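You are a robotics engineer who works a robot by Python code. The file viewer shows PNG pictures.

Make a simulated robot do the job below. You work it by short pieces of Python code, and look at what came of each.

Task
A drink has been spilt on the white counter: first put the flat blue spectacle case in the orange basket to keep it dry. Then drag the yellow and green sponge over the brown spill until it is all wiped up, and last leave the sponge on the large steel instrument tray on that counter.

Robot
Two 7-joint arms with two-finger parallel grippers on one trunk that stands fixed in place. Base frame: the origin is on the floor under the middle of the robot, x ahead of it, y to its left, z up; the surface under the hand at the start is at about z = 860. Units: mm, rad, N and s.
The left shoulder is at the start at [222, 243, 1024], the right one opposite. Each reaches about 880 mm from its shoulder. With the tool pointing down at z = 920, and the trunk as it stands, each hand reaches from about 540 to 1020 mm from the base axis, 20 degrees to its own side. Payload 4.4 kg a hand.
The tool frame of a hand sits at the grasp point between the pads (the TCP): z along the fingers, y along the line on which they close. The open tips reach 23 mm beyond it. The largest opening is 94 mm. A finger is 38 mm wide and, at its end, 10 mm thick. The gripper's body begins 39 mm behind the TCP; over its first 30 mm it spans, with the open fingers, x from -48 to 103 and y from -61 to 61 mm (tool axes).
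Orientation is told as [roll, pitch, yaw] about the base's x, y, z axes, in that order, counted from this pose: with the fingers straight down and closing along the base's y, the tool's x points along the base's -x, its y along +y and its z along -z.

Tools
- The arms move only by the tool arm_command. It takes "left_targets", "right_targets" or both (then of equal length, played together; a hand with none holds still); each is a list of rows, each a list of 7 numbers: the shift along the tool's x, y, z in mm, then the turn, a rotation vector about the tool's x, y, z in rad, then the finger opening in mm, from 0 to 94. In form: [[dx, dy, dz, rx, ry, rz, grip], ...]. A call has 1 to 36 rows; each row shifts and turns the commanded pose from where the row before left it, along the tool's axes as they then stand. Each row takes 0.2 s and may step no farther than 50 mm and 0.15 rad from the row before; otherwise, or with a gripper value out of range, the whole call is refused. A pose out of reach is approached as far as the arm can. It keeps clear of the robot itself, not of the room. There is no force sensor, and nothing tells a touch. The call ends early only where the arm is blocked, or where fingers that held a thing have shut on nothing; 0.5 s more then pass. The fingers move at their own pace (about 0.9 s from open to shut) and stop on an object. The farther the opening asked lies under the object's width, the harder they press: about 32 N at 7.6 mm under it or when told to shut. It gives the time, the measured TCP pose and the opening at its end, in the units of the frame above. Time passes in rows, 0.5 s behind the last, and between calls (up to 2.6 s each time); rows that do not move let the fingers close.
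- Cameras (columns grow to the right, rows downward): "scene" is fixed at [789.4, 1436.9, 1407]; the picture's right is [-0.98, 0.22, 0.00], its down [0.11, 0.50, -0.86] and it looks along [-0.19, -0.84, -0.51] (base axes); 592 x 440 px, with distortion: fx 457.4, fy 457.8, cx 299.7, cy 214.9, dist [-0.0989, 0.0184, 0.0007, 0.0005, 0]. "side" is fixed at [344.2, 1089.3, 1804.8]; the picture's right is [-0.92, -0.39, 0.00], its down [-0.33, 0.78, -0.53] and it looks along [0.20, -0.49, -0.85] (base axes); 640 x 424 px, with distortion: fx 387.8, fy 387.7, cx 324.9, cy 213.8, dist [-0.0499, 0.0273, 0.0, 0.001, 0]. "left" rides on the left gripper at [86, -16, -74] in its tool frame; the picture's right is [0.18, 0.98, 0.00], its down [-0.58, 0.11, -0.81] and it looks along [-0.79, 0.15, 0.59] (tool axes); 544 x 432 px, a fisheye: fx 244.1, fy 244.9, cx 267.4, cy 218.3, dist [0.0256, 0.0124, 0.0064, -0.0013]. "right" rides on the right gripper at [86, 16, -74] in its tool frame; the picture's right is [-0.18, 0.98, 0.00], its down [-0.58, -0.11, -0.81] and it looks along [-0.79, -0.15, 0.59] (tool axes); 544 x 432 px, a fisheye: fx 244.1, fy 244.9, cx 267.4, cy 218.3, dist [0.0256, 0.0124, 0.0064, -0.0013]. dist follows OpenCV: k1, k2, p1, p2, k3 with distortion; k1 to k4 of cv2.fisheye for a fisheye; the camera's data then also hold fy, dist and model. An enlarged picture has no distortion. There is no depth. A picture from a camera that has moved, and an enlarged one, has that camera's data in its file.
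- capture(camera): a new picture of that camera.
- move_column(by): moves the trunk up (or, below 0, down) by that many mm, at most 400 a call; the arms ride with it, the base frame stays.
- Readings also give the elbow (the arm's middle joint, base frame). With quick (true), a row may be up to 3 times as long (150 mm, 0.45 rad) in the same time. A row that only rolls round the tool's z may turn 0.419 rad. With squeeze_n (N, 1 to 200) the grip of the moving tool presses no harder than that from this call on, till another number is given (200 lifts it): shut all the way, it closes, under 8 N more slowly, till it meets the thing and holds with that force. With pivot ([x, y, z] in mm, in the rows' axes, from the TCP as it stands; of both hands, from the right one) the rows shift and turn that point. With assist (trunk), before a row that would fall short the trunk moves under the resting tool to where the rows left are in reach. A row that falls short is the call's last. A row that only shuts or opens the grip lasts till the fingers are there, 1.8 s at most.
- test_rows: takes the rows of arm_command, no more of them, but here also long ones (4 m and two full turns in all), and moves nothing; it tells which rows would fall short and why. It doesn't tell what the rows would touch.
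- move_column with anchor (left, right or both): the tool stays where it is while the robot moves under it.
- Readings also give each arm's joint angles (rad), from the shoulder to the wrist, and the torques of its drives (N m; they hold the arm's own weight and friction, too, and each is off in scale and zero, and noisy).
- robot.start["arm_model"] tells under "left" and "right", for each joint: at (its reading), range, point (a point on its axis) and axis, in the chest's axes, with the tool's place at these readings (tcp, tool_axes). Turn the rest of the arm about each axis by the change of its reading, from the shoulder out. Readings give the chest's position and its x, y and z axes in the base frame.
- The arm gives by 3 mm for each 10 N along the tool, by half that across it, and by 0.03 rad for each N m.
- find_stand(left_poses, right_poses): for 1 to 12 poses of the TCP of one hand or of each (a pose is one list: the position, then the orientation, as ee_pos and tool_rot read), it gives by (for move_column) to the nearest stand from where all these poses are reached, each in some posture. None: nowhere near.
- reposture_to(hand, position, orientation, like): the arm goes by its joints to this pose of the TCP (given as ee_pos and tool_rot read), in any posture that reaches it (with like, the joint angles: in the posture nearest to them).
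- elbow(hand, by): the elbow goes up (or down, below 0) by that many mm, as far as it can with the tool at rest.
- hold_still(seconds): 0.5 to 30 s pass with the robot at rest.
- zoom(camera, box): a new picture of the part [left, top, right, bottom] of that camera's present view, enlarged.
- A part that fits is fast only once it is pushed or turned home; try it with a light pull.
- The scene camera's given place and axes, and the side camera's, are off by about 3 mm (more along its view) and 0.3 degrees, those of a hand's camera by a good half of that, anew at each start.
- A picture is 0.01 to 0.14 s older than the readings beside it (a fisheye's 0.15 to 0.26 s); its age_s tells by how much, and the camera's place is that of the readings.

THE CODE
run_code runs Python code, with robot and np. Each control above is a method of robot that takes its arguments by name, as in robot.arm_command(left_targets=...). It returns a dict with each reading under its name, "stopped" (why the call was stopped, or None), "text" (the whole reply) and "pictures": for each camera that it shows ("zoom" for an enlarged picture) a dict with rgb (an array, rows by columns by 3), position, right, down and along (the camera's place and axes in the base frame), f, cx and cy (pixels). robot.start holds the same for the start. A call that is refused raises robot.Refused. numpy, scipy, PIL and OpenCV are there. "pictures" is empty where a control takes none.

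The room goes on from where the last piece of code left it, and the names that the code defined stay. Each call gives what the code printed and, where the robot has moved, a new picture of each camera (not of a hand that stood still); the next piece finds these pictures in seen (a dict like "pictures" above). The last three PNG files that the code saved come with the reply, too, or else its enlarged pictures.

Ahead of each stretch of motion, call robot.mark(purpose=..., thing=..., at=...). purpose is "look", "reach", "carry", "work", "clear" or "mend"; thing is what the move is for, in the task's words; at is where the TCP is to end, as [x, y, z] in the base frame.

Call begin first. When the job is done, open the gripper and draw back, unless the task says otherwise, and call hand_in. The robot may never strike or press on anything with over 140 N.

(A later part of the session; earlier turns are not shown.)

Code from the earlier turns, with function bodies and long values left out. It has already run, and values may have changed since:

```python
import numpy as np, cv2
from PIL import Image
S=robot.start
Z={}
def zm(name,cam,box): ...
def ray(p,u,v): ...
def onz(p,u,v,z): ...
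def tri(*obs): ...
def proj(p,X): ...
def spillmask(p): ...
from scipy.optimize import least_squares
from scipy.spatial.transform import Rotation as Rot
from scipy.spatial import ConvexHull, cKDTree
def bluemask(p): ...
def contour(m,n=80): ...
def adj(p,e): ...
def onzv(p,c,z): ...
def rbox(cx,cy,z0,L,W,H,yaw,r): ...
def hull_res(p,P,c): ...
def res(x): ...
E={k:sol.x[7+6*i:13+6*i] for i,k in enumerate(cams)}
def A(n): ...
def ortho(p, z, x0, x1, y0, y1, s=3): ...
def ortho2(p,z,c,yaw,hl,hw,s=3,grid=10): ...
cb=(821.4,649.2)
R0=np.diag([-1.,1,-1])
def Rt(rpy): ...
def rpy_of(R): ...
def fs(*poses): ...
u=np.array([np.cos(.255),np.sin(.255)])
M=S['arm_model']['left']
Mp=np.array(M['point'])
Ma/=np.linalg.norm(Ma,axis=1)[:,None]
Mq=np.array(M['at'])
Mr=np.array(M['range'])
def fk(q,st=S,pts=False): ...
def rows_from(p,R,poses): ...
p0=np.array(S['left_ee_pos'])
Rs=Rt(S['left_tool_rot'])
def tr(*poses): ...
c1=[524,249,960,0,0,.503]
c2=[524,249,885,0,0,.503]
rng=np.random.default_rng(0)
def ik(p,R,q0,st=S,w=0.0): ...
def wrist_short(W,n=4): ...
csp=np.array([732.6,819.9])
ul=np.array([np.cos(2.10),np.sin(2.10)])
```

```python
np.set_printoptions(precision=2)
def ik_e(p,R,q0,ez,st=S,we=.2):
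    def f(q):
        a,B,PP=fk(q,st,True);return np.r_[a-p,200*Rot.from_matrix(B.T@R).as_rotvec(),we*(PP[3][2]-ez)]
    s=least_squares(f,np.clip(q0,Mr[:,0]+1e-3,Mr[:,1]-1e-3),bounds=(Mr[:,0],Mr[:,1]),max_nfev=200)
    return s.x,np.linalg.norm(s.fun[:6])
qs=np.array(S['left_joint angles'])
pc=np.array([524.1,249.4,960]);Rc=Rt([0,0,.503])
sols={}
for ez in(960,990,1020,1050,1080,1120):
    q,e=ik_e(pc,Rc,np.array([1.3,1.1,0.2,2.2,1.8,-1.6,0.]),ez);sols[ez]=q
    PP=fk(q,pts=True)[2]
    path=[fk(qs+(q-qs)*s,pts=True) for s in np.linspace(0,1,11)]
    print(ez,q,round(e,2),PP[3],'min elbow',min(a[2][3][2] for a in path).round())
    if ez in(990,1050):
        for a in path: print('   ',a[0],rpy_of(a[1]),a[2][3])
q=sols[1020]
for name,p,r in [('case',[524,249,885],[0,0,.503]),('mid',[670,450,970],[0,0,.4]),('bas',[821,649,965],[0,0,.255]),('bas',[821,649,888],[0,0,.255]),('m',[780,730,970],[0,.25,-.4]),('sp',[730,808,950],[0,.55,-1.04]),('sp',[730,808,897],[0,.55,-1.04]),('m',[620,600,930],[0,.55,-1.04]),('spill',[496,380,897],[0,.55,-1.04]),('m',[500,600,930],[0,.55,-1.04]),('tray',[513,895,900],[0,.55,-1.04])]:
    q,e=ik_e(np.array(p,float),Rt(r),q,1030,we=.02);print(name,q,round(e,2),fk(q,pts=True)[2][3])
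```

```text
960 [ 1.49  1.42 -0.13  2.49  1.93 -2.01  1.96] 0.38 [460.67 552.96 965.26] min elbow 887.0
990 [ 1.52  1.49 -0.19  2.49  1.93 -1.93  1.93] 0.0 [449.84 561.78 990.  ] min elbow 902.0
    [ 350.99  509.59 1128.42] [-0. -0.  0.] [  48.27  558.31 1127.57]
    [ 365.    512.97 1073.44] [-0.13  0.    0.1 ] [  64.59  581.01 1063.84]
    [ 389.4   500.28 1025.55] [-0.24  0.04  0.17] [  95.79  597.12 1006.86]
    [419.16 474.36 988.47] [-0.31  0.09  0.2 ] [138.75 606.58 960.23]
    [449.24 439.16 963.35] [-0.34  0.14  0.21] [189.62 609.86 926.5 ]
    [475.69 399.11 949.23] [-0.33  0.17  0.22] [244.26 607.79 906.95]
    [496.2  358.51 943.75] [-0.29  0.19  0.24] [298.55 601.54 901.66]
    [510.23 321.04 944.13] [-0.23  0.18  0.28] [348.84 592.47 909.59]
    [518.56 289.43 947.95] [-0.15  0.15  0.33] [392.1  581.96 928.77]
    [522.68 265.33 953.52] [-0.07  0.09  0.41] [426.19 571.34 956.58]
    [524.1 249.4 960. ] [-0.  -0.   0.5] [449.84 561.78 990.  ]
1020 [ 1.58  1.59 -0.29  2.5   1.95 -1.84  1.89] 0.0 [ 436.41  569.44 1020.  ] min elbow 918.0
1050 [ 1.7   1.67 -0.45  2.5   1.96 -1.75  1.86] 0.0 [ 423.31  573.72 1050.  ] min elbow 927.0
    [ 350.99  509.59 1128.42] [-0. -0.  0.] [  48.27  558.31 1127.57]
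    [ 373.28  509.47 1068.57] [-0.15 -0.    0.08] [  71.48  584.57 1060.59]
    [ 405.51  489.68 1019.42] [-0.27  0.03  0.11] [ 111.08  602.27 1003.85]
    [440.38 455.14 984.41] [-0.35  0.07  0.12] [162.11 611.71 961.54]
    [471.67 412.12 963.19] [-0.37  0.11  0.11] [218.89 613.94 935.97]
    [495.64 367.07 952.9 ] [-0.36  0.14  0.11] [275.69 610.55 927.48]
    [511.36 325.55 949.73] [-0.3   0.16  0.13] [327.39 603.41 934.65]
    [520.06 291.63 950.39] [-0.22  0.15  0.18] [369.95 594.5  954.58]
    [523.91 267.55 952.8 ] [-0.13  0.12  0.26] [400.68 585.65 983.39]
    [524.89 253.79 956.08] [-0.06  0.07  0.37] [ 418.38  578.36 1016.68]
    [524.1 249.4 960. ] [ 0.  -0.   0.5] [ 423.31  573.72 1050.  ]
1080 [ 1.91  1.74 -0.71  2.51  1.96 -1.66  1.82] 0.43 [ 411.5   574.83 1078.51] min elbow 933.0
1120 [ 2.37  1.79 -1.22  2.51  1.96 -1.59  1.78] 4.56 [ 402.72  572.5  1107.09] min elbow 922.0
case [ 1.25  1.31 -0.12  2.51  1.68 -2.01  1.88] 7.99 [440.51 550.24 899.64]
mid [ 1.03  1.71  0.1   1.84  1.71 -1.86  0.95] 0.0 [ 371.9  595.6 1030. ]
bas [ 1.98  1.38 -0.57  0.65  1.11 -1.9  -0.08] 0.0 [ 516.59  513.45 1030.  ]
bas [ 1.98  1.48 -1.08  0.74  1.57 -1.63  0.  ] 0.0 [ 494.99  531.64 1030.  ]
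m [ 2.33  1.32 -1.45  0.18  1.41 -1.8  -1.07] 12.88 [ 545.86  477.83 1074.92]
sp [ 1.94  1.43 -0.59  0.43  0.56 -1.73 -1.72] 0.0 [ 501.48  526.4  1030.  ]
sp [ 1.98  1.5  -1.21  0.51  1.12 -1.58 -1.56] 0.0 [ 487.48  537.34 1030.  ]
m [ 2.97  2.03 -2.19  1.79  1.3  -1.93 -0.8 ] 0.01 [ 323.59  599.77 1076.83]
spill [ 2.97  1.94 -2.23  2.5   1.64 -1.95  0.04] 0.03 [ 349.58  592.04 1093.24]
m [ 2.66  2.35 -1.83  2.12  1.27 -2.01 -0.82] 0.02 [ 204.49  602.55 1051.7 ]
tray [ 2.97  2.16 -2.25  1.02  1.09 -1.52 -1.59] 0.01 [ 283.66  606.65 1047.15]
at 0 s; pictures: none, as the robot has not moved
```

```python
def follow(q,pa,Ra,pb,Rb,n=12,st=S):
    rv=Rot.from_matrix(Ra.T@Rb).as_rotvec()
    for s in np.linspace(0,1,n+1)[1:]:
        q,e=ik(pa+(pb-pa)*s,Ra@Rot.from_rotvec(rv*s).as_matrix(),q,st,w=1.0)
    return q,e
q1,e=follow(qs,p0,Rs,pc,Rc);print(q1,e,fk(q1,pts=True)[2][3])
q2,e=follow(q1,pc,Rc,pc-[0,0,75],Rc);print(q2,e,fk(q2,pts=True)[2][3])
q3,e=follow(q2,pc-[0,0,75],Rc,pc+[10,15,10],Rc);print(q3,e,fk(q3,pts=True)[2][3])
for ez in(1040,1080,1120):
    qb,e=ik_e(np.array([821,649,975.]),Rt([0,0,.255]),np.array([1.98,1.38,-.57,.65,1.11,-1.9,-.08]),ez);print(ez,qb,e)
    for s in np.linspace(0,1,11):
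        a=fk(q3+(qb-q3)*s,pts=True);print('   ',a[0],rpy_of(a[1]),a[2][3])
for off in (0,15,25):
    xy=pc[:2]-off*np.array([np.cos(.503),np.sin(.503)]);b=np.array(cb)-off*u
    print(off,tr([*xy,950,0,0,.503],[*xy,884,0,0,.503],[*xy,950,0,0,.503],[*b,960,0,0,.255],[*b,888,0,0,.255]))
```

```text
[-1.15  2.07  2.27  2.42  1.86 -1.65  1.78] 0.0013939007643202304 [ 395.91  570.07 1086.37]
[-1.15  2.06  2.    2.46  1.66 -1.47  1.79] 0.00021039527006882748 [ 396.82  570.88 1078.43]
[-1.02  2.02  2.14  2.37  1.89 -1.64  1.7 ] 0.00018082002610236245 [ 381.99  574.6  1097.94]
1040 [ 2.03  1.39 -0.65  0.63  1.15 -1.89 -0.08] 2.2642419554672296e-12
    [534.1 264.4 970. ] [-0.  -0.   0.5] [ 381.99  574.6  1097.94]
    [ 590.38  318.   1001.15] [-0.02 -0.11  0.55] [ 360.6   581.32 1108.4 ]
    [ 631.28  388.3  1030.84] [-0.06 -0.2   0.61] [ 339.12  590.1  1104.92]
    [ 656.32  467.52 1049.17] [-0.09 -0.25  0.68] [ 323.6   598.9  1088.54]
    [ 670.69  544.88 1048.54] [-0.12 -0.25  0.72] [ 319.12  605.36 1062.76]
    [ 682.93  609.27 1027.96] [-0.14 -0.22  0.74] [ 328.81  607.17 1033.12]
    [700.7  652.62 994.37] [-0.15 -0.17  0.7 ] [ 353.23  602.46 1006.35]
    [727.32 672.48 960.2 ] [-0.14 -0.12  0.63] [390.06 590.14 989.2 ]
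    [760.7  672.67 939.03] [-0.12 -0.06  0.51] [434.35 570.16 987.28]
    [794.7  661.59 941.81] [-0.07 -0.03  0.38] [ 479.26  543.54 1004.02]
    [821. 649. 975.] [-0.    0.    0.26] [ 517.12  512.29 1040.  ]
1080 [ 2.3   1.47 -1.35  0.64  1.62 -1.73 -0.05] 4.2655251101040874e-12
    [534.1 264.4 970. ] [-0.  -0.   0.5] [ 381.99  574.6  1097.94]
    [584.14 312.5  985.72] [-0.01 -0.04  0.55] [ 363.93  580.18 1107.44]
    [624.36 375.3  997.77] [-0.03 -0.06  0.6 ] [ 345.71  588.13 1103.9 ]
    [653.72 444.8  999.44] [-0.07 -0.06  0.64] [ 333.41  596.19 1088.46]
    [675.67 510.56 986.21] [-0.12 -0.03  0.67] [ 331.93  601.84 1064.92]
    [696.11 563.12 959.57] [-0.16  0.    0.66] [ 343.93  602.74 1039.17]
    [719.86 597.52 927.55] [-0.18  0.04  0.61] [ 369.16  597.23 1018.09]
    [748.25 615.3  902.18] [-0.19  0.06  0.53] [ 404.35  584.69 1008.2 ]
    [778.75 623.68 895.7 ] [-0.16  0.07  0.43] [ 443.68  565.76 1014.33]
    [805.83 632.31 917.95] [-0.1   0.04  0.34] [ 479.81  542.24 1038.61]
    [821. 649. 975.] [ 0.   -0.    0.26] [ 505.21  516.8  1080.  ]
1120 [ 2.62  1.45 -2.1   0.64  2.06 -1.58 -0.09] 5.30984713995195e-13
    [534.1 264.4 970. ] [-0.  -0.   0.5] [ 381.99  574.6  1097.94]
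    [577.57 311.44 972.45] [0.01 0.03 0.55] [ 363.46  580.61 1106.53]
    [613.88 371.92 968.49] [-0.02  0.07  0.61] [ 345.19  589.3  1100.22]
    [642.07 435.56 952.22] [-0.08  0.13  0.65] [ 334.62  597.64 1080.85]
    [665.68 490.49 921.37] [-0.15  0.19  0.65] [ 337.31  602.36 1053.83]
    [689.98 528.41 881.1 ] [-0.22  0.25  0.62] [ 355.48  600.75 1027.07]
    [718.26 548.94 843.08] [-0.27  0.29  0.55] [ 387.25  591.4  1009.22]
    [750.46 560.2  821.53] [-0.28  0.28  0.46] [ 426.84  574.61 1007.51]
    [783.72 574.84 829.8 ] [-0.24  0.23  0.37] [ 465.84  552.39 1026.08]
    [811.63 603.39 878.85] [-0.14  0.13  0.3 ] [ 494.92  527.98 1064.96]
    [821. 649. 975.] [-0.    0.    0.26] [ 505.59  505.18 1120.  ]
0 left hand would fall short: row 4, 5 (row 4: joint 2 at its end (1 is at the shoulder); short by 10.0 mm and 0.0 rad; another posture of the arm reaches the last pose; with assist the robot looks for a place from which the rows are in reach)
15 every row is in reach
25 left hand would fall short: row 2 (row 2: joint 4 at its end (1 is at the shoulder); short by 22.0 mm and 0.0 rad; another posture of the arm reaches the last pose; with assist the robot looks for a place from which the rows are in reach)
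at 0 s; pictures: scene, side
```

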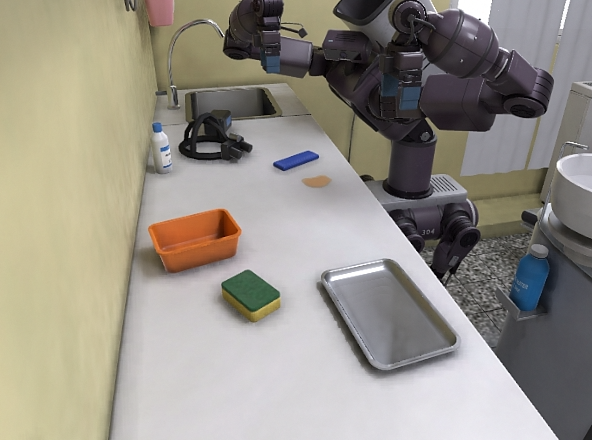

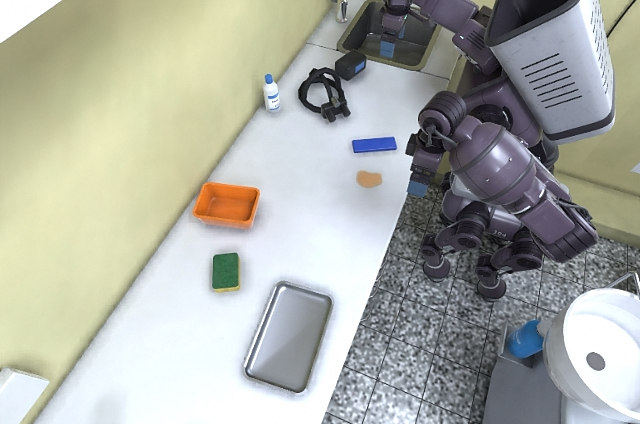

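```python
from scipy.spatial.transform import Slerp
ST=dict(S)
def cur(): return np.array(ST['left_ee_pos'],float),Rt(ST['left_tool_rot'])
def upd(r):
    global ST
    ST={**ST,**{k:v for k,v in r.items() if k!='pictures'}}
    print(r['text']);print('stopped:',r['stopped'])
def ease(n):
    s=np.arange(1,n+1)/n
    return .35*s+.65*(3*s**2-2*s**3)
def bez(P,s):
    P=[np.array(p,float) for p in P]
    while len(P)>1:P=[a+(b-a)*s for a,b in zip(P[:-1],P[1:])]
    return P[0]
def seg(P,Ra,Rb,ga,gb,n,rs=(0,1),eased=True):
    ts=np.linspace(0,1,200);C=np.array([bez(P,t) for t in ts]);L=np.r_[0,np.cumsum(np.linalg.norm(np.diff(C,axis=0),axis=1))]+ts*1e-6
    rv=Rot.from_matrix(Ra.T@Rb).as_rotvec();out=[]
    for s in (ease(n) if eased else np.arange(1,n+1)/n):
        t=np.interp(s*L[-1],L,ts);k=np.clip((s-rs[0])/(rs[1]-rs[0]),0,1)
        out.append((bez(P,t),Ra@Rot.from_rotvec(rv*k).as_matrix(),ga+(gb-ga)*k))
    return out
def mk(poses,start=None):
    p,R=start or cur();rows=rows_from(p,R,poses);a=np.array(rows)
    print('rows',len(rows),'max step',np.linalg.norm(a[:,:3],axis=1).max().round(1),np.linalg.norm(a[:,3:6],axis=1).max().round(3))
    return rows
def go(poses,start=None,**kw):
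    rows=mk(poses,start);t=robot.test_rows(left_targets=rows)['text']
    if 'every row' not in t: print('NOT MOVED',t);return None
    r=robot.arm_command(left_targets=rows,**kw);upd(r);return r
p,R=cur();tgt=np.array([524.1,249.4,940])
ps=seg([p,[500,300,1060],tgt],R,Rc,94,94,13)
ps=[(a,b,94 if i<5 else 72) for i,(a,b,g) in enumerate(ps)]
robot.mark(purpose='reach',thing='flat blue spectacle case',at=[524.1,249.4,885])
r=go(ps)
```

```text
rows 13 max step 38.2 0.051
t: 3.1
left_ee_pos: [523.3, 250.2, 937.1]
left_tool_rot: [0.004, 0.003, 0.504]
left_grip_width: 71.9
left_joint angles: [-0.85, 2.042, 1.878, 2.429, 1.838, -1.546, 1.763]
left_joint torques: [8.39, -3.61, 8.47, -1.7, 0.01, 0.02, -0.07]
left_elbow: [388.9, 570.9, 1102.7]
right_ee_pos: [566.9, 44.4, 1109.5]
right_tool_rot: [-0.001, -0.001, 0.001]
right_grip_width: 94.1
right_joint angles: [2.512, 0.686, -0.881, 1.873, -1.19, 2.009, -1.269]
right_joint torques: [21.08, 2.19, 7.9, -3.05, 0.06, -0.25, -0.23]
right_elbow: [628.8, -253.9, 1114.9]
left joints allow a turn about the tool's z of: [4.712, -1.222]
trunk travel left (down, up): [-31.0, 358.0]
chest position: [215.1, -0.5, 1022.4]
chest axes: [[0.7049, 0.0, -0.7093], [0.0, 1.0, 0.0], [0.7093, 0.0, 0.7049]]
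stopped: None
at 3 s; pictures: scene, left, side
```

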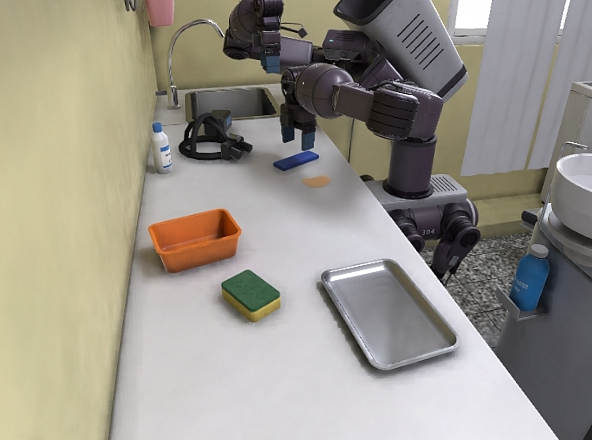

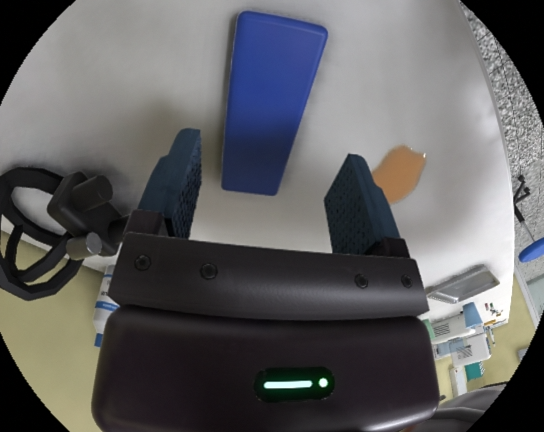

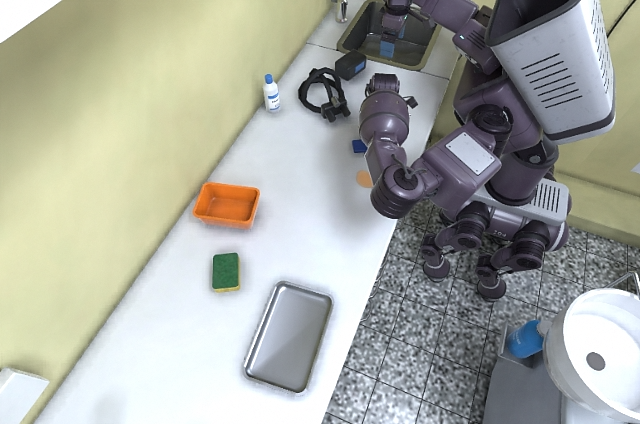

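```python
print(fk(ST['left_joint angles'],ST)[0])
pl=seen['left'];print(pl['position'],pl['age_s'])
p,R=cur();print('cam in tool',R.T@(pl['position']-p), Rs.T@(S['pictures']['left']['position']-p0))
pz=zm('l_case2','left',[170,0,380,210])
c=contour(bluemask(pz),120)
for H in(13.3,15):
  for z0 in (858,860,862):
    s=least_squares(lambda x:hull_res(pz,rbox(x[0],x[1],z0,x[2],x[3],H,x[4],3.5),c),[524,249,138,47,.5],loss='soft_l1');print(H,z0,s.x,s.cost)
ps_=zm('sc_g2','scene',[255,105,345,190])
q=adj(ps_,E['sc']);im=q['rgb'].copy()
for sy in(-1,1):
    for x in(-19,19):
        for yy in (36,46):
            uv=proj(q,p+R@[x,sy*yy,23])[0];cv2.circle(im,tuple(int(round(v)) for v in uv),2,(255,0,0),-1)
Image.fromarray(im).save('sc_g2.png')
```

```text
[523.94 249.29 938.31]
[ 454.   191.1 1012.3] 0.214
cam in tool [ 89.45 -17.98 -75.  ] [ 88.79 -16.05 -73.37]
l_case2 (544, 544, 3) {'position': array([ 454. ,  191.1, 1012.3]), 'right': array([-0.63,  0.77,  0.01]), 'down': array([0.46, 0.37, 0.8 ]), 'along': array([ 0.62,  0.51, -0.59]), 'f': 434.8, 'cx': 249.5, 'cy': 558.6, 'age_s': 0.214}
13.3 858 [523.88 245.36 139.34  48.88   0.5 ] 622.5490537587699
13.3 860 [523.36 244.85 138.43  48.21   0.5 ] 622.71627682352
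13.3 862 [523.08 244.48 138.05  47.54   0.5 ] 622.9487754256256
15 858 [522.63 244.49 136.34  48.33   0.5 ] 624.3898638083125
15 860 [525.39 245.8  142.92  47.65   0.5 ] 624.8278742958657
15 862 [522.   243.71 135.45  46.98   0.5 ] 625.3297590162072
sc_g2 (444, 592, 3) {'position': array([ 789.4, 1436.9, 1407. ]), 'right': array([-0.98,  0.22,  0.  ]), 'down': array([ 0.11,  0.5 , -0.86]), 'along': array([-0.19, -0.84, -0.51]), 'f': 2369.1, 'cx': 294.3, 'cy': 573.1, 'age_s': 0.026}
at 3 s; pictures: l_case2.png, sc_g2.png
```

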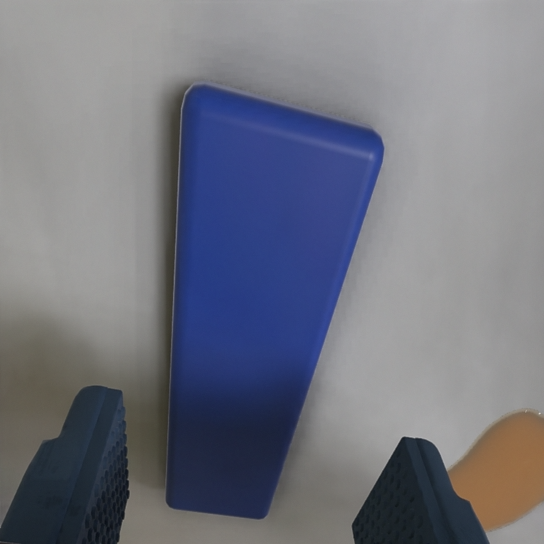

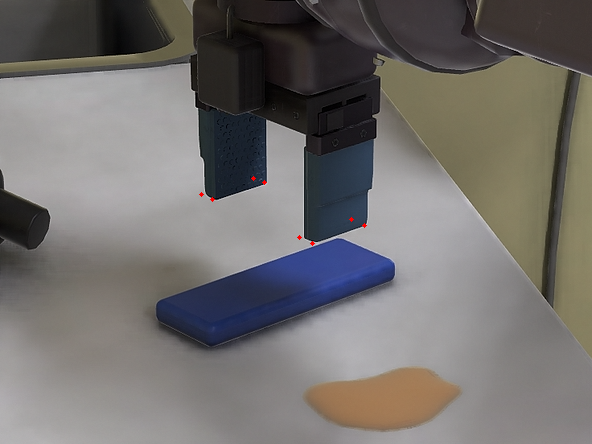

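```python
def bluemask2(p):
    rgb=cv2.GaussianBlur(p['rgb'],(0,0),.8).astype(float)+1
    return ((rgb[...,2]/rgb[...,1]>1.35)&(rgb[...,2]/rgb[...,0]>1.35)).astype(np.uint8)
c=contour(bluemask2(pz),120)
for z0 in (858,860,862):
    s=least_squares(lambda x:hull_res(pz,rbox(x[0],x[1],z0,x[2],x[3],x[5],x[4],x[6]),c),[524,249,138,47,.5,14,3.5],loss='soft_l1');print(z0,s.x,s.x[4],s.cost)
for uv,y in(((123,388),-36),((402,436),36)):
    o,d=ray(pz,*uv);o=R.T@(o-p);d=R.T@d;print(o+d*(23-o[2])/d[2])
for uv in((128,505),(351,524)):
    o,d=ray(pz,*uv);o=R.T@(o-p);d=R.T@d;print(o+d*(23-o[2])/d[2])
for i in range(3):
    r=robot.capture(camera='left');print(r.keys(),r['pictures']['left']['position'])
```

```text
858 [525.42 246.4  143.48  50.9    0.5    9.39   4.67] 0.5015347985110051 22.167948135707807
860 [524.49 245.68 141.62  50.24   0.5    9.27   4.61] 0.5015347986333706 22.167948135700236
862 [524.25 245.36 141.05  49.64   0.5    7.75   4.44] 0.5015557964492053 21.81792993522952
[ 23.03 -37.67  23.  ]
[21.9  37.08 23.  ]
[-19.7  -38.19  23.  ]
[-15.64  36.73  23.  ]
dict_keys(['stopped', 'text', 'taken', 'pictures']) [ 454.   191.1 1012.3]
dict_keys(['stopped', 'text', 'taken', 'pictures']) [ 454.   191.1 1012.3]
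dict_keys(['stopped', 'text', 'taken', 'pictures']) [ 454.   191.1 1012.3]
at 3 s; pictures: none, as the robot has not moved
```

```python
CMD=(tgt.copy(),Rc.copy())
g=np.array([525.6,247.6,886.3])
ps=seg([tgt,g],Rc,Rc,72,72,5)+[(g,Rc,36)]
robot.mark(purpose='reach',thing='flat blue spectacle case',at=g.tolist())
r=go(ps,CMD);CMD=(g,Rc)
print(fk(ST['left_joint angles'],ST)[0])
zm('sc_g3','scene',[255,115,345,190]);
```

```text
rows 6 max step 14.1 0.0
t: 5.4
left_ee_pos: [524.8, 248.8, 885.8]
left_tool_rot: [0.002, 0.004, 0.507]
left_grip_width: 48.9
left_joint angles: [-0.799, 2.058, 1.648, 2.449, 1.702, -1.419, 1.782]
left_joint torques: [8.09, -2.49, 8.21, -0.82, -0.11, -0.03, -0.05]
left_elbow: [397.1, 564.8, 1096.5]
right_ee_pos: [566.9, 44.5, 1109.4]
right_tool_rot: [-0.001, -0.001, 0.001]
right_grip_width: 94.1
right_joint angles: [2.512, 0.686, -0.88, 1.873, -1.19, 2.009, -1.269]
right_joint torques: [21.65, 2.08, 7.9, -3.12, 0.1, -0.21, -0.23]
right_elbow: [628.8, -253.9, 1114.9]
left joints allow a turn about the tool's z of: [4.712, -1.222]
trunk travel left (down, up): [-31.0, 358.0]
chest position: [215.1, -0.5, 1022.3]
chest axes: [[0.7048, 0.0, -0.7094], [0.0, 1.0, 0.0], [0.7094, 0.0, 0.7048]]
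stopped: None
[525.9  248.59 886.72]
sc_g3 (444, 592, 3) {'position': array([ 789.4, 1436.9, 1407. ]), 'right': array([-0.98,  0.22,  0.  ]), 'down': array([ 0.11,  0.5 , -0.86]), 'along': array([-0.19, -0.84, -0.51]), 'f': 2689.8, 'cx': 294.4, 'cy': 590.5, 'age_s': 0.039}
at 5 s; pictures: scene, left, side, sc_g3.png
```

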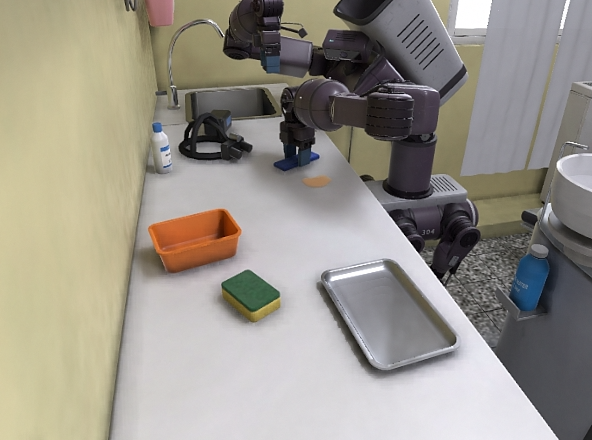

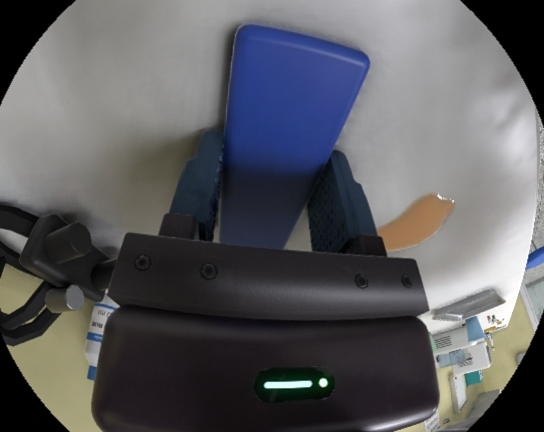

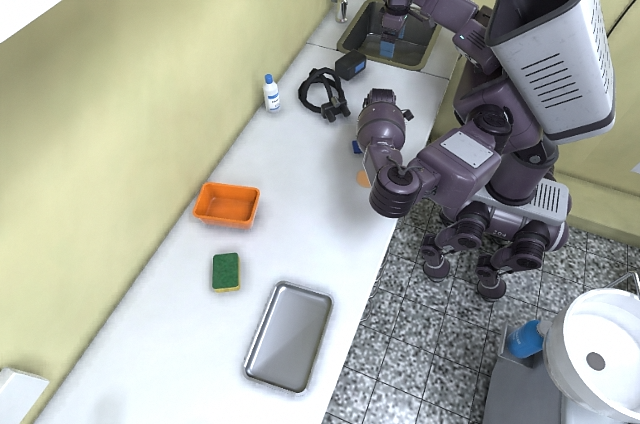

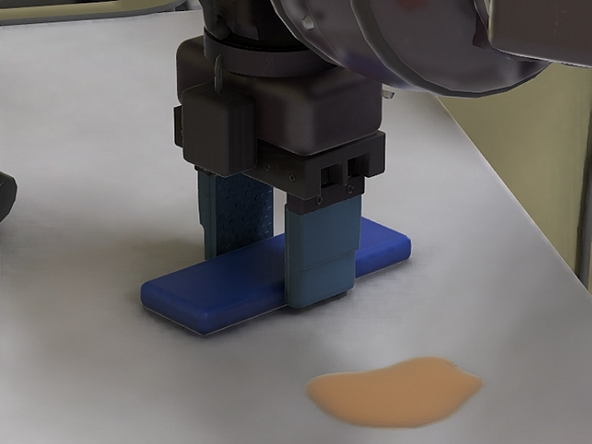

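```python
G_case=dict(ST);pic_hold=zm('l_hold','left',[160,0,420,260])
up=np.array([560,300,990.])
robot.mark(purpose='carry',thing='flat blue spectacle case',at=[821.5,649.5,890])
r=go(seg([g,g+[0,0,70],up],Rc,Rc,36,36,6),CMD);CMD=(up,Rc)
qn=np.array(ST['left_joint angles'])
for ez in(1000,1020,1040):
    qb,e=ik_e(np.array([821,649,975.]),Rt([0,0,.255]),np.array([1.98,1.38,-.57,.65,1.11,-1.9,-.08]),ez,ST);print(ez,qb,e)
    for s in np.linspace(0,1,11):
        a=fk(qn+(qb-qn)*s,ST,pts=True);low=min((a[0]+a[1]@[x,y,27])[2] for x in(-71,71) for y in(-25,25));print('   ',a[0],rpy_of(a[1]),a[2][3],round(low))
```

```text
l_hold (544, 544, 3) {'position': array([456.6, 191.9, 959.9]), 'right': array([-0.64,  0.77,  0.  ]), 'down': array([0.46, 0.38, 0.8 ]), 'along': array([ 0.62,  0.52, -0.59]), 'f': 339.1, 'cx': 213.2, 'cy': 474.3, 'age_s': 0.193}
rows 6 max step 27.4 0.0
t: 7.0
left_ee_pos: [559.8, 302.2, 989.3]
left_tool_rot: [0.002, 0.005, 0.507]
left_grip_width: 48.9
left_joint angles: [-0.614, 1.955, 1.742, 2.251, 1.937, -1.658, 1.539]
left_joint torques: [8.07, -0.13, 8.99, -2.46, -0.15, -0.11, 0.01]
left_elbow: [358.9, 582.1, 1110.4]
right_ee_pos: [567.0, 44.5, 1109.2]
right_tool_rot: [-0.001, -0.001, 0.001]
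right_grip_width: 94.1
right_joint angles: [2.512, 0.686, -0.88, 1.873, -1.19, 2.009, -1.269]
right_joint torques: [22.1, 1.46, 7.71, -3.34, 0.11, -0.2, -0.21]
right_elbow: [628.8, -253.9, 1114.9]
left joints allow a turn about the tool's z of: [4.538, -1.396]
trunk travel left (down, up): [-31.0, 358.0]
chest position: [215.1, -0.5, 1022.3]
chest axes: [[0.7047, 0.0, -0.7095], [0.0, 1.0, 0.0], [0.7095, 0.0, 0.7047]]
stopped: None
1000 [ 1.93  1.26 -0.11  0.63  0.68 -2.01 -0.18] 0.8873675651956268
    [560.73 301.4  989.38] [0.   0.01 0.51] [ 359.74  581.   1110.97] 962
    [ 610.32  367.65 1030.73] [-0.06 -0.16  0.56] [ 336.11  590.84 1106.12] 992
    [ 640.35  445.98 1065.77] [-0.12 -0.28  0.64] [ 318.24  600.13 1089.42] 1018
    [ 654.7   527.8  1084.28] [-0.16 -0.35  0.71] [ 310.07  607.13 1063.67] 1031
    [ 661.53  603.18 1080.98] [-0.18 -0.37  0.77] [ 314.31  610.15 1033.01] 1026
    [ 669.99  662.87 1057.53] [-0.19 -0.35  0.78] [ 331.99  607.68 1002.47] 1004
    [ 686.87  700.46 1021.89] [-0.17 -0.3   0.75] [362.29 598.63 977.37] 971
    [714.4  713.79 985.6 ] [-0.14 -0.23  0.68] [402.53 582.45 962.65] 940
    [750.04 705.31 960.33] [-0.11 -0.15  0.56] [448.42 559.26 962.23] 920
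    [787.94 681.07 955.01] [-0.06 -0.08  0.41] [494.53 529.84 978.44] 921
    [820.81 648.86 974.55] [ 0.   -0.    0.25] [ 534.9   495.57 1011.72] 947
1020 [ 1.95  1.3  -0.26  0.62  0.82 -1.98 -0.15] 9.283138112644657e-13
    [560.73 301.4  989.38] [0.   0.01 0.51] [ 359.74  581.   1110.97] 962
    [ 609.54  365.65 1026.46] [-0.06 -0.14  0.56] [ 337.49  590.36 1106.25] 989
    [ 640.7   441.19 1057.03] [-0.11 -0.24  0.63] [ 320.79  599.28 1090.28] 1011
    [ 657.69  519.73 1072.12] [-0.15 -0.3   0.7 ] [ 313.4   606.06 1065.74] 1022
    [ 667.73  591.79 1067.33] [-0.18 -0.32  0.74] [ 317.9   609.07 1036.61] 1016
    [ 678.91  648.79 1044.51] [-0.18 -0.3   0.75] [ 335.24  606.83 1007.72] 994
    [ 697.1   685.   1011.22] [-0.17 -0.25  0.72] [364.6  598.29 984.18] 964
    [724.11 698.88 978.22] [-0.15 -0.19  0.64] [403.37 582.96 970.7 ] 935
    [757.53 693.23 956.26] [-0.11 -0.13  0.53] [447.4  560.96 971.01] 918
    [792.03 674.11 953.62] [-0.06 -0.06  0.4 ] [491.47 533.09 987.33] 921
    [821. 649. 975.] [-0.   -0.    0.26] [ 529.86  500.7  1020.  ] 948
1040 [ 2.02  1.39 -0.63  0.63  1.14 -1.89 -0.08] 5.34758031313018e-13
    [560.73 301.4  989.38] [0.   0.01 0.51] [ 359.74  581.   1110.97] 962
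    [ 607.01  360.41 1016.02] [-0.05 -0.09  0.56] [ 340.66  589.26 1106.47] 982
    [ 639.93  428.89 1035.81] [-0.09 -0.15  0.62] [ 326.64  597.29 1092.04] 996
    [ 662.01  499.25 1042.49] [-0.14 -0.19  0.66] [ 321.1   603.51 1070.12] 1000
    [ 678.52  563.22 1033.45] [-0.16 -0.19  0.69] [ 326.28  606.34 1044.38] 990
    [ 695.25  613.73 1011.14] [-0.18 -0.17  0.68] [ 342.97  604.44 1019.25] 969
    [716.24 646.73 982.38] [-0.18 -0.14  0.64] [370.27 596.88 999.35] 942
    [742.43 662.09 956.36] [-0.16 -0.1   0.57] [405.67 583.28 988.95] 919
    [771.68 663.46 942.15] [-0.12 -0.06  0.47] [445.27 563.88 991.33] 908
    [799.72 656.91 946.91] [-0.07 -0.03  0.36] [ 484.23  539.53 1008.3 ] 916
    [821. 649. 975.] [-0.   -0.    0.25] [ 517.4   511.66 1040.  ] 948
at 7 s; pictures: scene, left, side, l_hold.png
```

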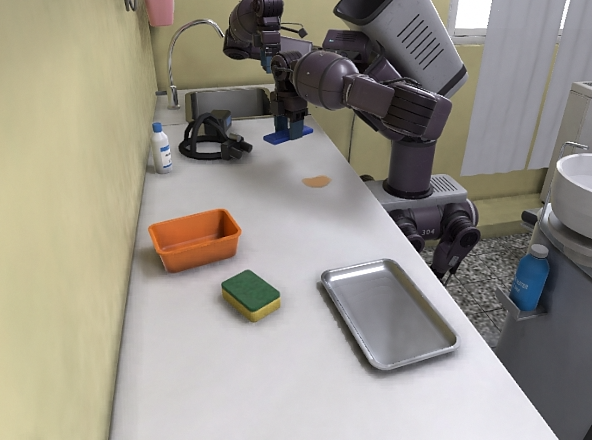

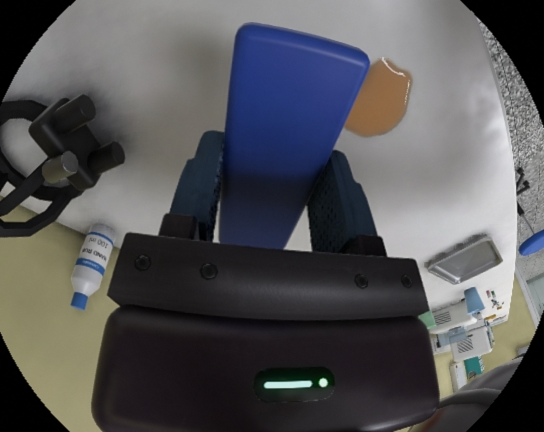

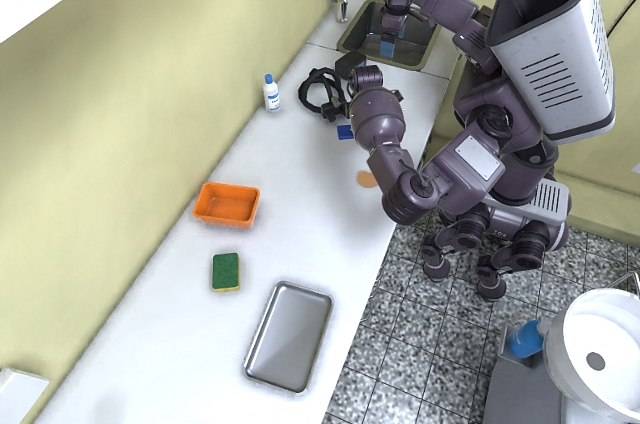

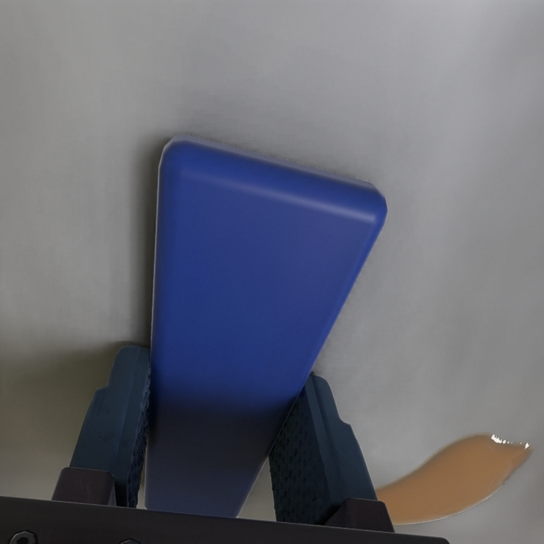

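```python
for P_ in ([700,490,1000],[740,545,1005],[780,600,1010],[805,630,1020]):
  for ez in(1000,1020,1040):
    qb,e=ik_e(np.array(P_,float),Rt([0,0,.3]),np.array([1.5,1.5,-.2,1.3,1.5,-1.9,.4]),ez,ST)
    path=[fk(qn+(qb-qn)*s,ST,pts=True) for s in np.linspace(0,1,21)]
    lows=[min((a[0]+a[1]@[x,y,27])[2] for x in(-71,71) for y in(-25,25)) for a in path]
    d=np.array(P_)-up;d/=np.linalg.norm(d)
    dev=max(np.linalg.norm(np.cross(a[0]-up,d)) for a in path)
    print(P_,ez,qb,round(e,1),'low',round(min(lows)),path[int(np.argmin(lows))][0],'elbow',round(min(a[2][3][2] for a in path)),'dev',round(dev))
```

```text
[700, 490, 1000] 1000 [ 1.27  1.63 -0.01  1.65  1.6  -2.01  0.71] 0.9 low 962 [560.73 301.4  989.38] elbow 1013 dev 39
[700, 490, 1000] 1020 [ 1.28  1.65 -0.03  1.65  1.62 -1.99  0.71] 0.0 low 962 [560.73 301.4  989.38] elbow 1020 dev 35
[700, 490, 1000] 1040 [ 1.3   1.71 -0.12  1.65  1.67 -1.92  0.7 ] 0.0 low 962 [560.73 301.4  989.38] elbow 1040 dev 25
[740, 545, 1005] 1000 [ 1.5   1.6  -0.22  1.4   1.49 -2.01  0.49] 1.4 low 962 [560.73 301.4  989.38] elbow 1018 dev 43
[740, 545, 1005] 1020 [ 1.51  1.61 -0.24  1.39  1.5  -2.01  0.49] 0.2 low 962 [560.73 301.4  989.38] elbow 1020 dev 42
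[740, 545, 1005] 1040 [ 1.57  1.66 -0.37  1.4   1.56 -1.95  0.5 ] 0.0 low 962 [560.73 301.4  989.38] elbow 1037 dev 31
[780, 600, 1010] 1000 [ 1.78  1.53 -0.43  1.07  1.32 -2.01  0.25] 2.0 low 962 [560.73 301.4  989.38] elbow 1011 dev 56
[780, 600, 1010] 1020 [ 1.79  1.53 -0.45  1.07  1.33 -2.01  0.24] 0.8 low 962 [560.73 301.4  989.38] elbow 1012 dev 55
[780, 600, 1010] 1040 [ 1.84  1.55 -0.54  1.07  1.38 -1.98  0.25] 0.0 low 962 [560.73 301.4  989.38] elbow 1020 dev 48
[805, 630, 1020] 1000 [ 1.98  1.43 -0.51  0.8   1.13 -2.01  0.06] 2.9 low 954 [755.73 643.57 989.1 ] elbow 999 dev 77
[805, 630, 1020] 1020 [ 2.    1.43 -0.53  0.79  1.14 -2.01  0.05] 1.7 low 954 [756.62 643.14 988.15] elbow 1000 dev 76
[805, 630, 1020] 1040 [ 2.01  1.43 -0.55  0.78  1.15 -2.01  0.05] 0.5 low 953 [757.51 642.71 987.16] elbow 1001 dev 75
at 7 s; pictures: none, as the robot has not moved
```

```python
pb=np.array([770,585,1005.]);Rb=Rt([0,0,.28])
qb,e=ik_e(pb,Rb,np.array([1.7,1.6,-.4,1.2,1.5,-1.9,.4]),1045,ST);print(qb,e)
robot.mark(purpose='carry',thing='flat blue spectacle case',at=[821.5,649.5,890])
r=robot.reposture_to(hand='left',position=pb.tolist(),orientation=[0,0,.28],like=qb.tolist());upd(r);CMD=(pb,Rb)
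print(fk(ST['left_joint angles'],ST)[0])
```

```text
[ 1.79  1.61 -0.58  1.17  1.48 -1.94  0.31] 3.246297340098822e-13
t: 13.8
left_ee_pos: [769.0, 586.4, 1005.7]
left_tool_rot: [0.002, 0.001, 0.284]
left_grip_width: 48.9
left_joint angles: [-0.606, 2.173, 1.484, 0.997, 1.78, -1.709, 0.246]
left_joint torques: [14.03, 1.04, 8.55, -1.54, -0.1, -0.14, -0.09]
left_elbow: [429.6, 544.2, 1115.1]
right_ee_pos: [566.9, 44.5, 1109.4]
right_tool_rot: [-0.001, -0.001, -0.001]
right_grip_width: 94.1
right_joint angles: [2.501, 0.686, -0.883, 1.874, -1.194, 2.005, -1.272]
right_joint torques: [21.58, 2.25, 7.94, -3.14, 0.07, -0.22, -0.25]
right_elbow: [628.5, -258.5, 1117.7]
trunk travel left (down, up): [-31.0, 358.0]
chest position: [212.8, 0.5, 1023.7]
chest axes: [[0.7096, -0.0001, -0.7046], [0.0, 1.0, -0.0001], [0.7046, 0.0, 0.7096]]
stopped: None
[ 769.15  586.12 1004.84]
at 14 s; pictures: scene, left, side
```

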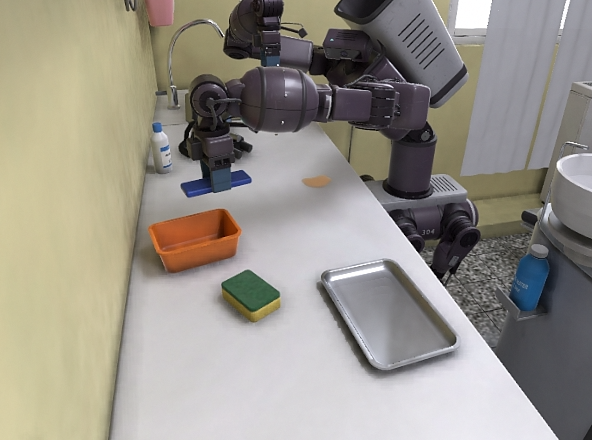

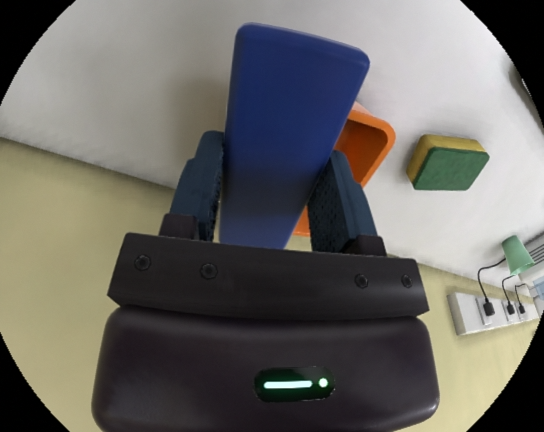

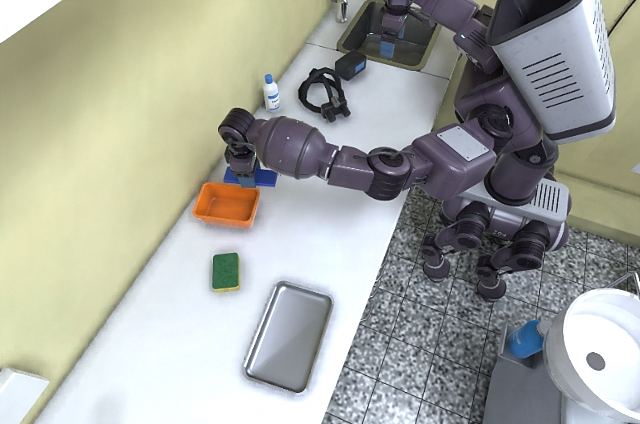

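```python
def tr(*poses,g=36): return robot.test_rows(left_targets=rows_from(*CMD,[(p[:3],Rt(p[3:]),g) for p in poses]))['text']
for t in(0,.04,.08):
    print(t,tr([821.5,649.5,955,0,-t,.255],[821.5,649.5,890,0,-t,.255]))
for t in (.5,.7,.9):
    print('sp',t,tr([730,808,950,0,t,-1.04],[730,808,897,0,t,-1.04]))
print([k for k in r.keys()])
zm('sc_h','scene',[140,150,270,280]);zm('si_h','side',[185,145,290,235]);zm('l_h','left',[300,70,510,260]);
```

```text
0 left hand would fall short: row 1, 2 (row 1: the arm is stretched; short by 12.0 mm and 0.0 rad; another posture of the arm reaches the last pose; with assist the robot looks for a place from which the rows are in reach)
0.04 every row is in reach
0.08 every row is in reach
sp 0.5 left hand would fall short: row 1, 2 (row 1: the arm is stretched; short by 86.0 mm and 0.506 rad; another posture of the arm reaches the last pose; with assist the robot looks for a place from which the rows are in reach)
sp 0.7 left hand would fall short: row 1, 2 (row 1: the arm is stretched; short by 93.0 mm and 0.576 rad; another posture of the arm reaches the last pose; with assist the robot looks for a place from which the rows are in reach)
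sp 0.9 left hand would fall short: row 1, 2 (row 1: joint 2 at its end (1 is at the shoulder); short by 99.0 mm and 0.646 rad; another posture of the arm reaches the last pose; with assist the robot looks for a place from which the rows are in reach)
['stopped', 'text', 't', 'left_ee_pos', 'left_tool_rot', 'left_grip_width', 'left_joint angles', 'left_joint torques', 'left_elbow', 'right_ee_pos', 'right_tool_rot', 'right_grip_width', 'right_joint angles', 'right_joint torques', 'right_elbow', 'trunk travel left (down, up)', 'chest position', 'chest axes', 'pictures']
sc_h (444, 592, 3) {'position': array([ 789.4, 1436.9, 1407. ]), 'right': array([-0.98,  0.22,  0.  ]), 'down': array([ 0.11,  0.5 , -0.86]), 'along': array([-0.19, -0.84, -0.51]), 'f': 1540.9, 'cx': 618.9, 'cy': 221.9, 'age_s': 0.028}
si_h (422, 640, 3) {'position': array([ 344.2, 1089.3, 1804.8]), 'right': array([-0.92, -0.39,  0.  ]), 'down': array([-0.33,  0.78, -0.53]), 'along': array([ 0.2 , -0.49, -0.85]), 'f': 1805.8, 'cx': 729.7, 'cy': 322.9, 'age_s': 0.036}
l_h (544, 544, 3) {'position': array([ 690.8,  546.5, 1078.6]), 'right': array([-0.45,  0.89,  0.  ]), 'down': array([0.53, 0.26, 0.81]), 'along': array([ 0.72,  0.36, -0.59]), 'f': 352.5, 'cx': -48.0, 'cy': 408.8, 'age_s': 0.182}
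at 14 s; pictures: scene, side, sc_h.png, si_h.png, l_h.png
```

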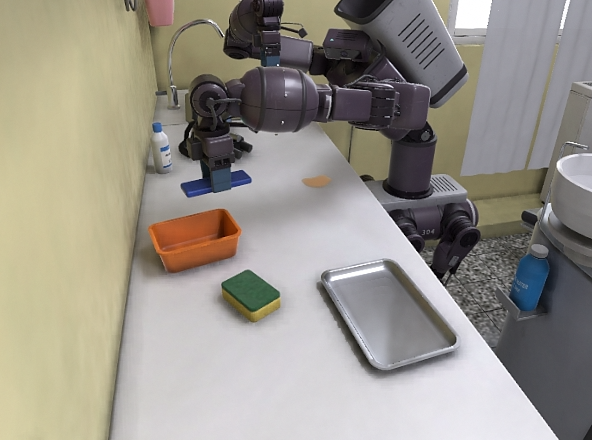

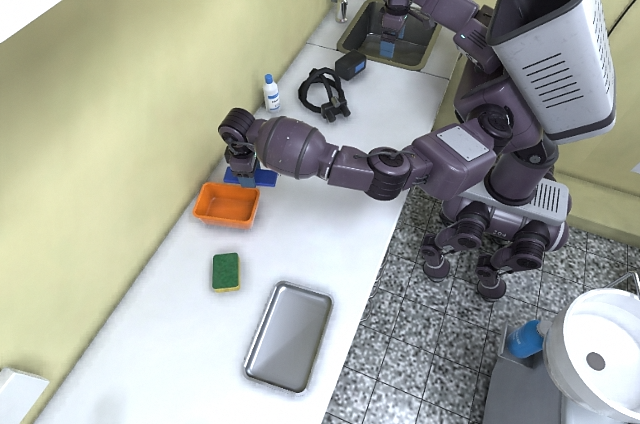

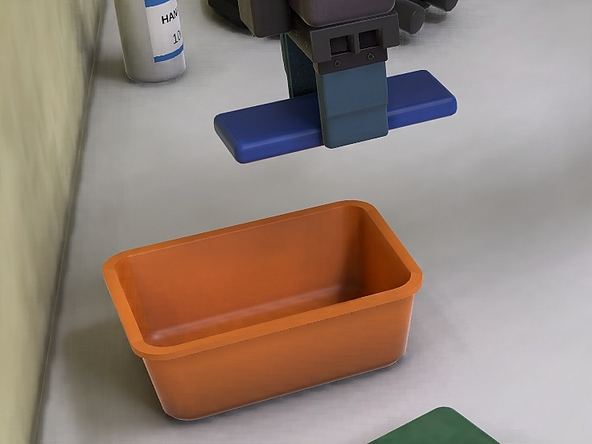

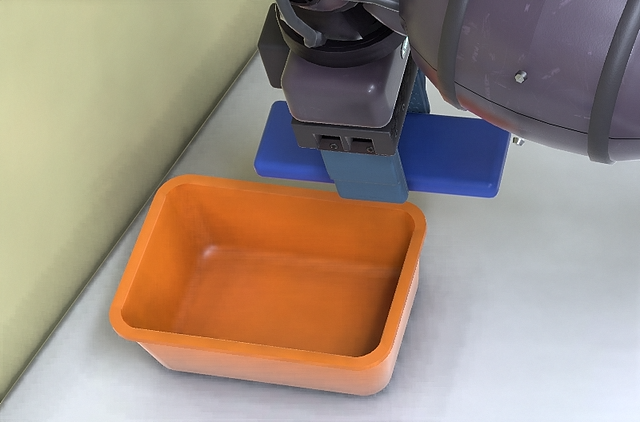

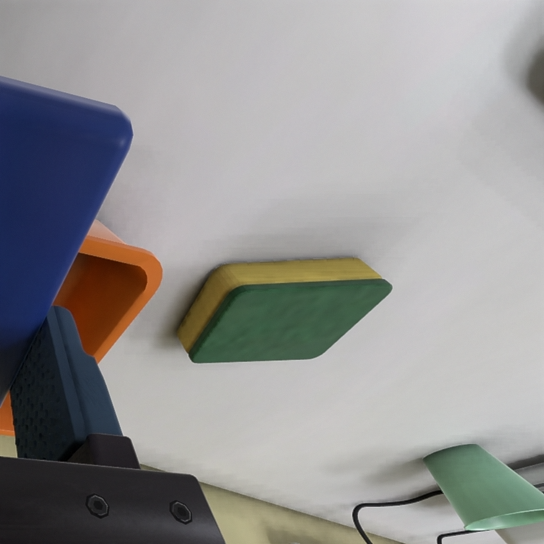

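```python
def orangemask(p):
    rgb=cv2.GaussianBlur(p['rgb'],(0,0),.8).astype(float)+1
    return ((rgb[...,0]/rgb[...,1]>1.22)&(rgb[...,0]-rgb[...,2]>30)).astype(np.uint8)
def rrect(L,W,r,z,n=6):
    P=[]
    for k,(sx,sy) in enumerate([(1,1),(-1,1),(-1,-1),(1,-1)]):
        for a in np.linspace(0,np.pi/2,n)+k*np.pi/2:P.append([sx*(L/2-r)+r*np.cos(a),sy*(W/2-r)+r*np.sin(a),z])
    return np.array(P)
def basket(x):
    cx,cy,yaw,L,W,H,r,Lb,Wb,rb=x
    P=np.vstack([rrect(L,W,r,H),rrect(L,W,r,H-3),rrect(Lb,Wb,rb,1.5),rrect(L-10,W-10,r-4,H-3)])
    return P@Rot.from_euler('z',yaw).as_matrix().T+[cx,cy,860]
OB={}
for n in('sc_bas','si_bas'):
    c=contour(orangemask(Z[n]),None);h=ConvexHull(c);d=(c@h.equations[:,:2].T+h.equations[:,2]).max(1);OB[n]=c[d>-1.5][::8]
s=least_squares(lambda x:np.concatenate([hull_res(A(n),basket(x),OB[n]) for n in OB]),[821,649,.255,167,116,59,17,143,92,12],loss='soft_l1');print(s.x,s.x[2],s.cost);BK=s.x
p,R=cur()
OC={}
for n in('sc_h','si_h'):
    rgb=cv2.GaussianBlur(Z[n]['rgb'],(0,0),.8).astype(float)+1
    m=((rgb[...,2]/rgb[...,1]>1.45)&(rgb[...,2]/rgb[...,0]>1.45)).astype(np.uint8)
    cs,_=cv2.findContours(m,cv2.RETR_EXTERNAL,cv2.CHAIN_APPROX_NONE);c=np.vstack([k[:,0] for k in cs if cv2.contourArea(k)>500]).astype(float)
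    if n=='sc_h':c=c[(c[:,0]<282)|(c[:,0]>395)]
    else:c=c[(c[:,0]<280)|((c[:,1]>172)&(c[:,0]<318))|((c[:,0]>415)&(c[:,1]>145))]
    OC[n]=c[::4]
s=least_squares(lambda x:np.concatenate([hull_res(A(n),rbox(*x,4),OC[n]) for n in OC]),[769,586,979,140,49,14,.28],loss='soft_l1');print(s.x,s.x[6],s.cost)
print('case centre-bottom in tool',R.T@(s.x[:3]-p),'vs cmd',s.x[:3]-pb)
for t in(0.01,.02,.03):
    print(t,tr([821.5,649.5,955,0,-.04,.255],[821.5,649.5,890,0,-t,.255]))
for x in(965,975,985,995):print(x,tr([x-70,400,900,0,0,.255],[x,400,900,0,0,.255]))
```

```text
[821.48 650.51   0.25 168.08 117.74  58.6   18.95 136.05  90.03   9.28] 0.24686484603981174 90.99405544146342
[767.49 588.77 978.94 136.73  46.16  12.82   0.28] 0.28307690860129303 52.4096955078523
case centre-bottom in tool [ 0.76  2.64 26.77] vs cmd [ -2.51   3.77 -26.06]
0.01 every row is in reach
0.02 every row is in reach
0.03 every row is in reach
965 left hand would fall short: row 1, 2 (row 1: joint 2 at its end (1 is at the shoulder); short by 34.0 mm and 0.0 rad; another posture of the arm reaches the last pose; with assist the robot looks for a place from which the rows are in reach)
975 left hand would fall short: row 1, 2 (row 1: joint 2 at its end (1 is at the shoulder); short by 50.0 mm and 0.0 rad; no clear posture reaches the last pose from here; it does with the tool turned by [0.14, -0.506, 0.0] rad about the base axes; with assist the robot looks for a place from which the rows are in reach)
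985 left hand would fall short: row 1, 2 (row 1: joint 2 at its end (1 is at the shoulder); short by 65.0 mm and 0.0 rad; no clear posture reaches the last pose from here; it does with the tool turned by [0.14, -0.506, 0.0] rad about the base axes; with assist the robot looks for a place from which the rows are in reach)
995 left hand would fall short: row 1, 2 (row 1: joint 2 at its end (1 is at the shoulder); short by 79.0 mm and 0.0 rad; no clear posture reaches the last pose from here; it does with the tool turned by [0.14, -0.506, 0.0] rad about the base axes; with assist the robot looks for a place from which the rows are in reach)
at 14 s; pictures: scene, side
```

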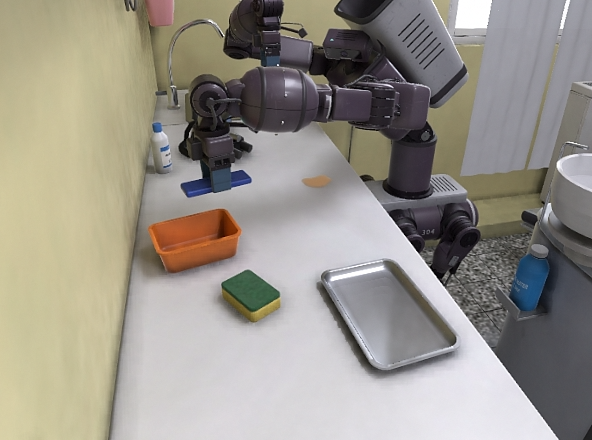

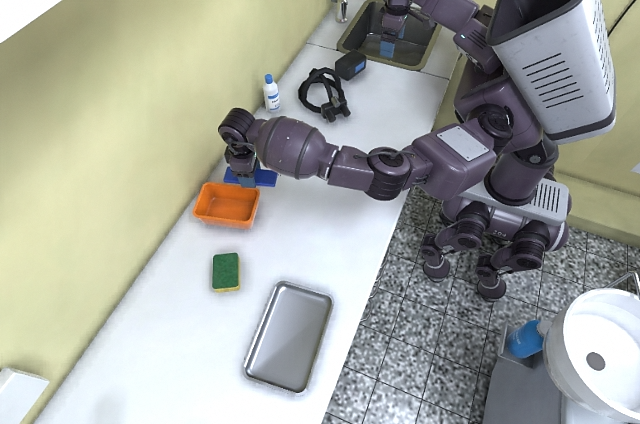

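```python
b1=np.array([822.5,647,955.]);Rb1=Rt([0.01,-.05,.25])
robot.mark(purpose='carry',thing='flat blue spectacle case',at=[823,647,891])
r=go(seg([pb,[815,640,985],b1],Rb,Rb1,36,36,6,rs=(0,.7)),CMD)
if r:
    CMD=(b1,Rb1);print(fk(ST['left_joint angles'],ST)[0])
    zm('sc_h2','scene',[135,170,260,280]);zm('si_h2','side',[180,160,280,240]);
```

```text
rows 6 max step 21.2 0.018
t: 15.3
left_ee_pos: [822.7, 645.9, 953.3]
left_tool_rot: [0.008, -0.05, 0.251]
left_grip_width: 48.9
left_joint angles: [-0.787, 2.503, 1.457, 0.26, 1.862, -1.607, -0.211]
left_joint torques: [18.18, -4.94, 2.74, -1.83, -0.19, 0.03, -0.01]
left_elbow: [523.5, 462.4, 1074.9]
right_ee_pos: [567.0, 44.6, 1109.4]
right_tool_rot: [-0.001, -0.001, 0.001]
right_grip_width: 94.1
right_joint angles: [2.503, 0.686, -0.883, 1.874, -1.194, 2.005, -1.272]
right_joint torques: [21.31, 2.51, 8.09, -3.01, 0.09, -0.28, -0.23]
right_elbow: [628.5, -258.5, 1117.7]
left joints allow a turn about the tool's z of: [2.793, -3.142]
trunk travel left (down, up): [-34.0, 355.0]
chest position: [213.0, 0.5, 1023.7]
chest axes: [[0.7094, -0.0001, -0.7048], [0.0, 1.0, -0.0001], [0.7048, 0.0001, 0.7094]]
stopped: None
[822.3  647.19 952.9 ]
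sc_h2 (444, 592, 3) {'position': array([ 789.4, 1436.9, 1407. ]), 'right': array([-0.98,  0.22,  0.  ]), 'down': array([ 0.11,  0.5 , -0.86]), 'along': array([-0.19, -0.84, -0.51]), 'f': 1820.8, 'cx': 707.8, 'cy': 181.2, 'age_s': 0.05}
si_h2 (422, 640, 3) {'position': array([ 344.2, 1089.3, 1804.8]), 'right': array([-0.92, -0.39,  0.  ]), 'down': array([-0.33,  0.78, -0.53]), 'along': array([ 0.2 , -0.49, -0.85]), 'f': 2029.7, 'cx': 820.0, 'cy': 284.0, 'age_s': 0.025}
at 15 s; pictures: scene, left, side, sc_h2.png, si_h2.png
```

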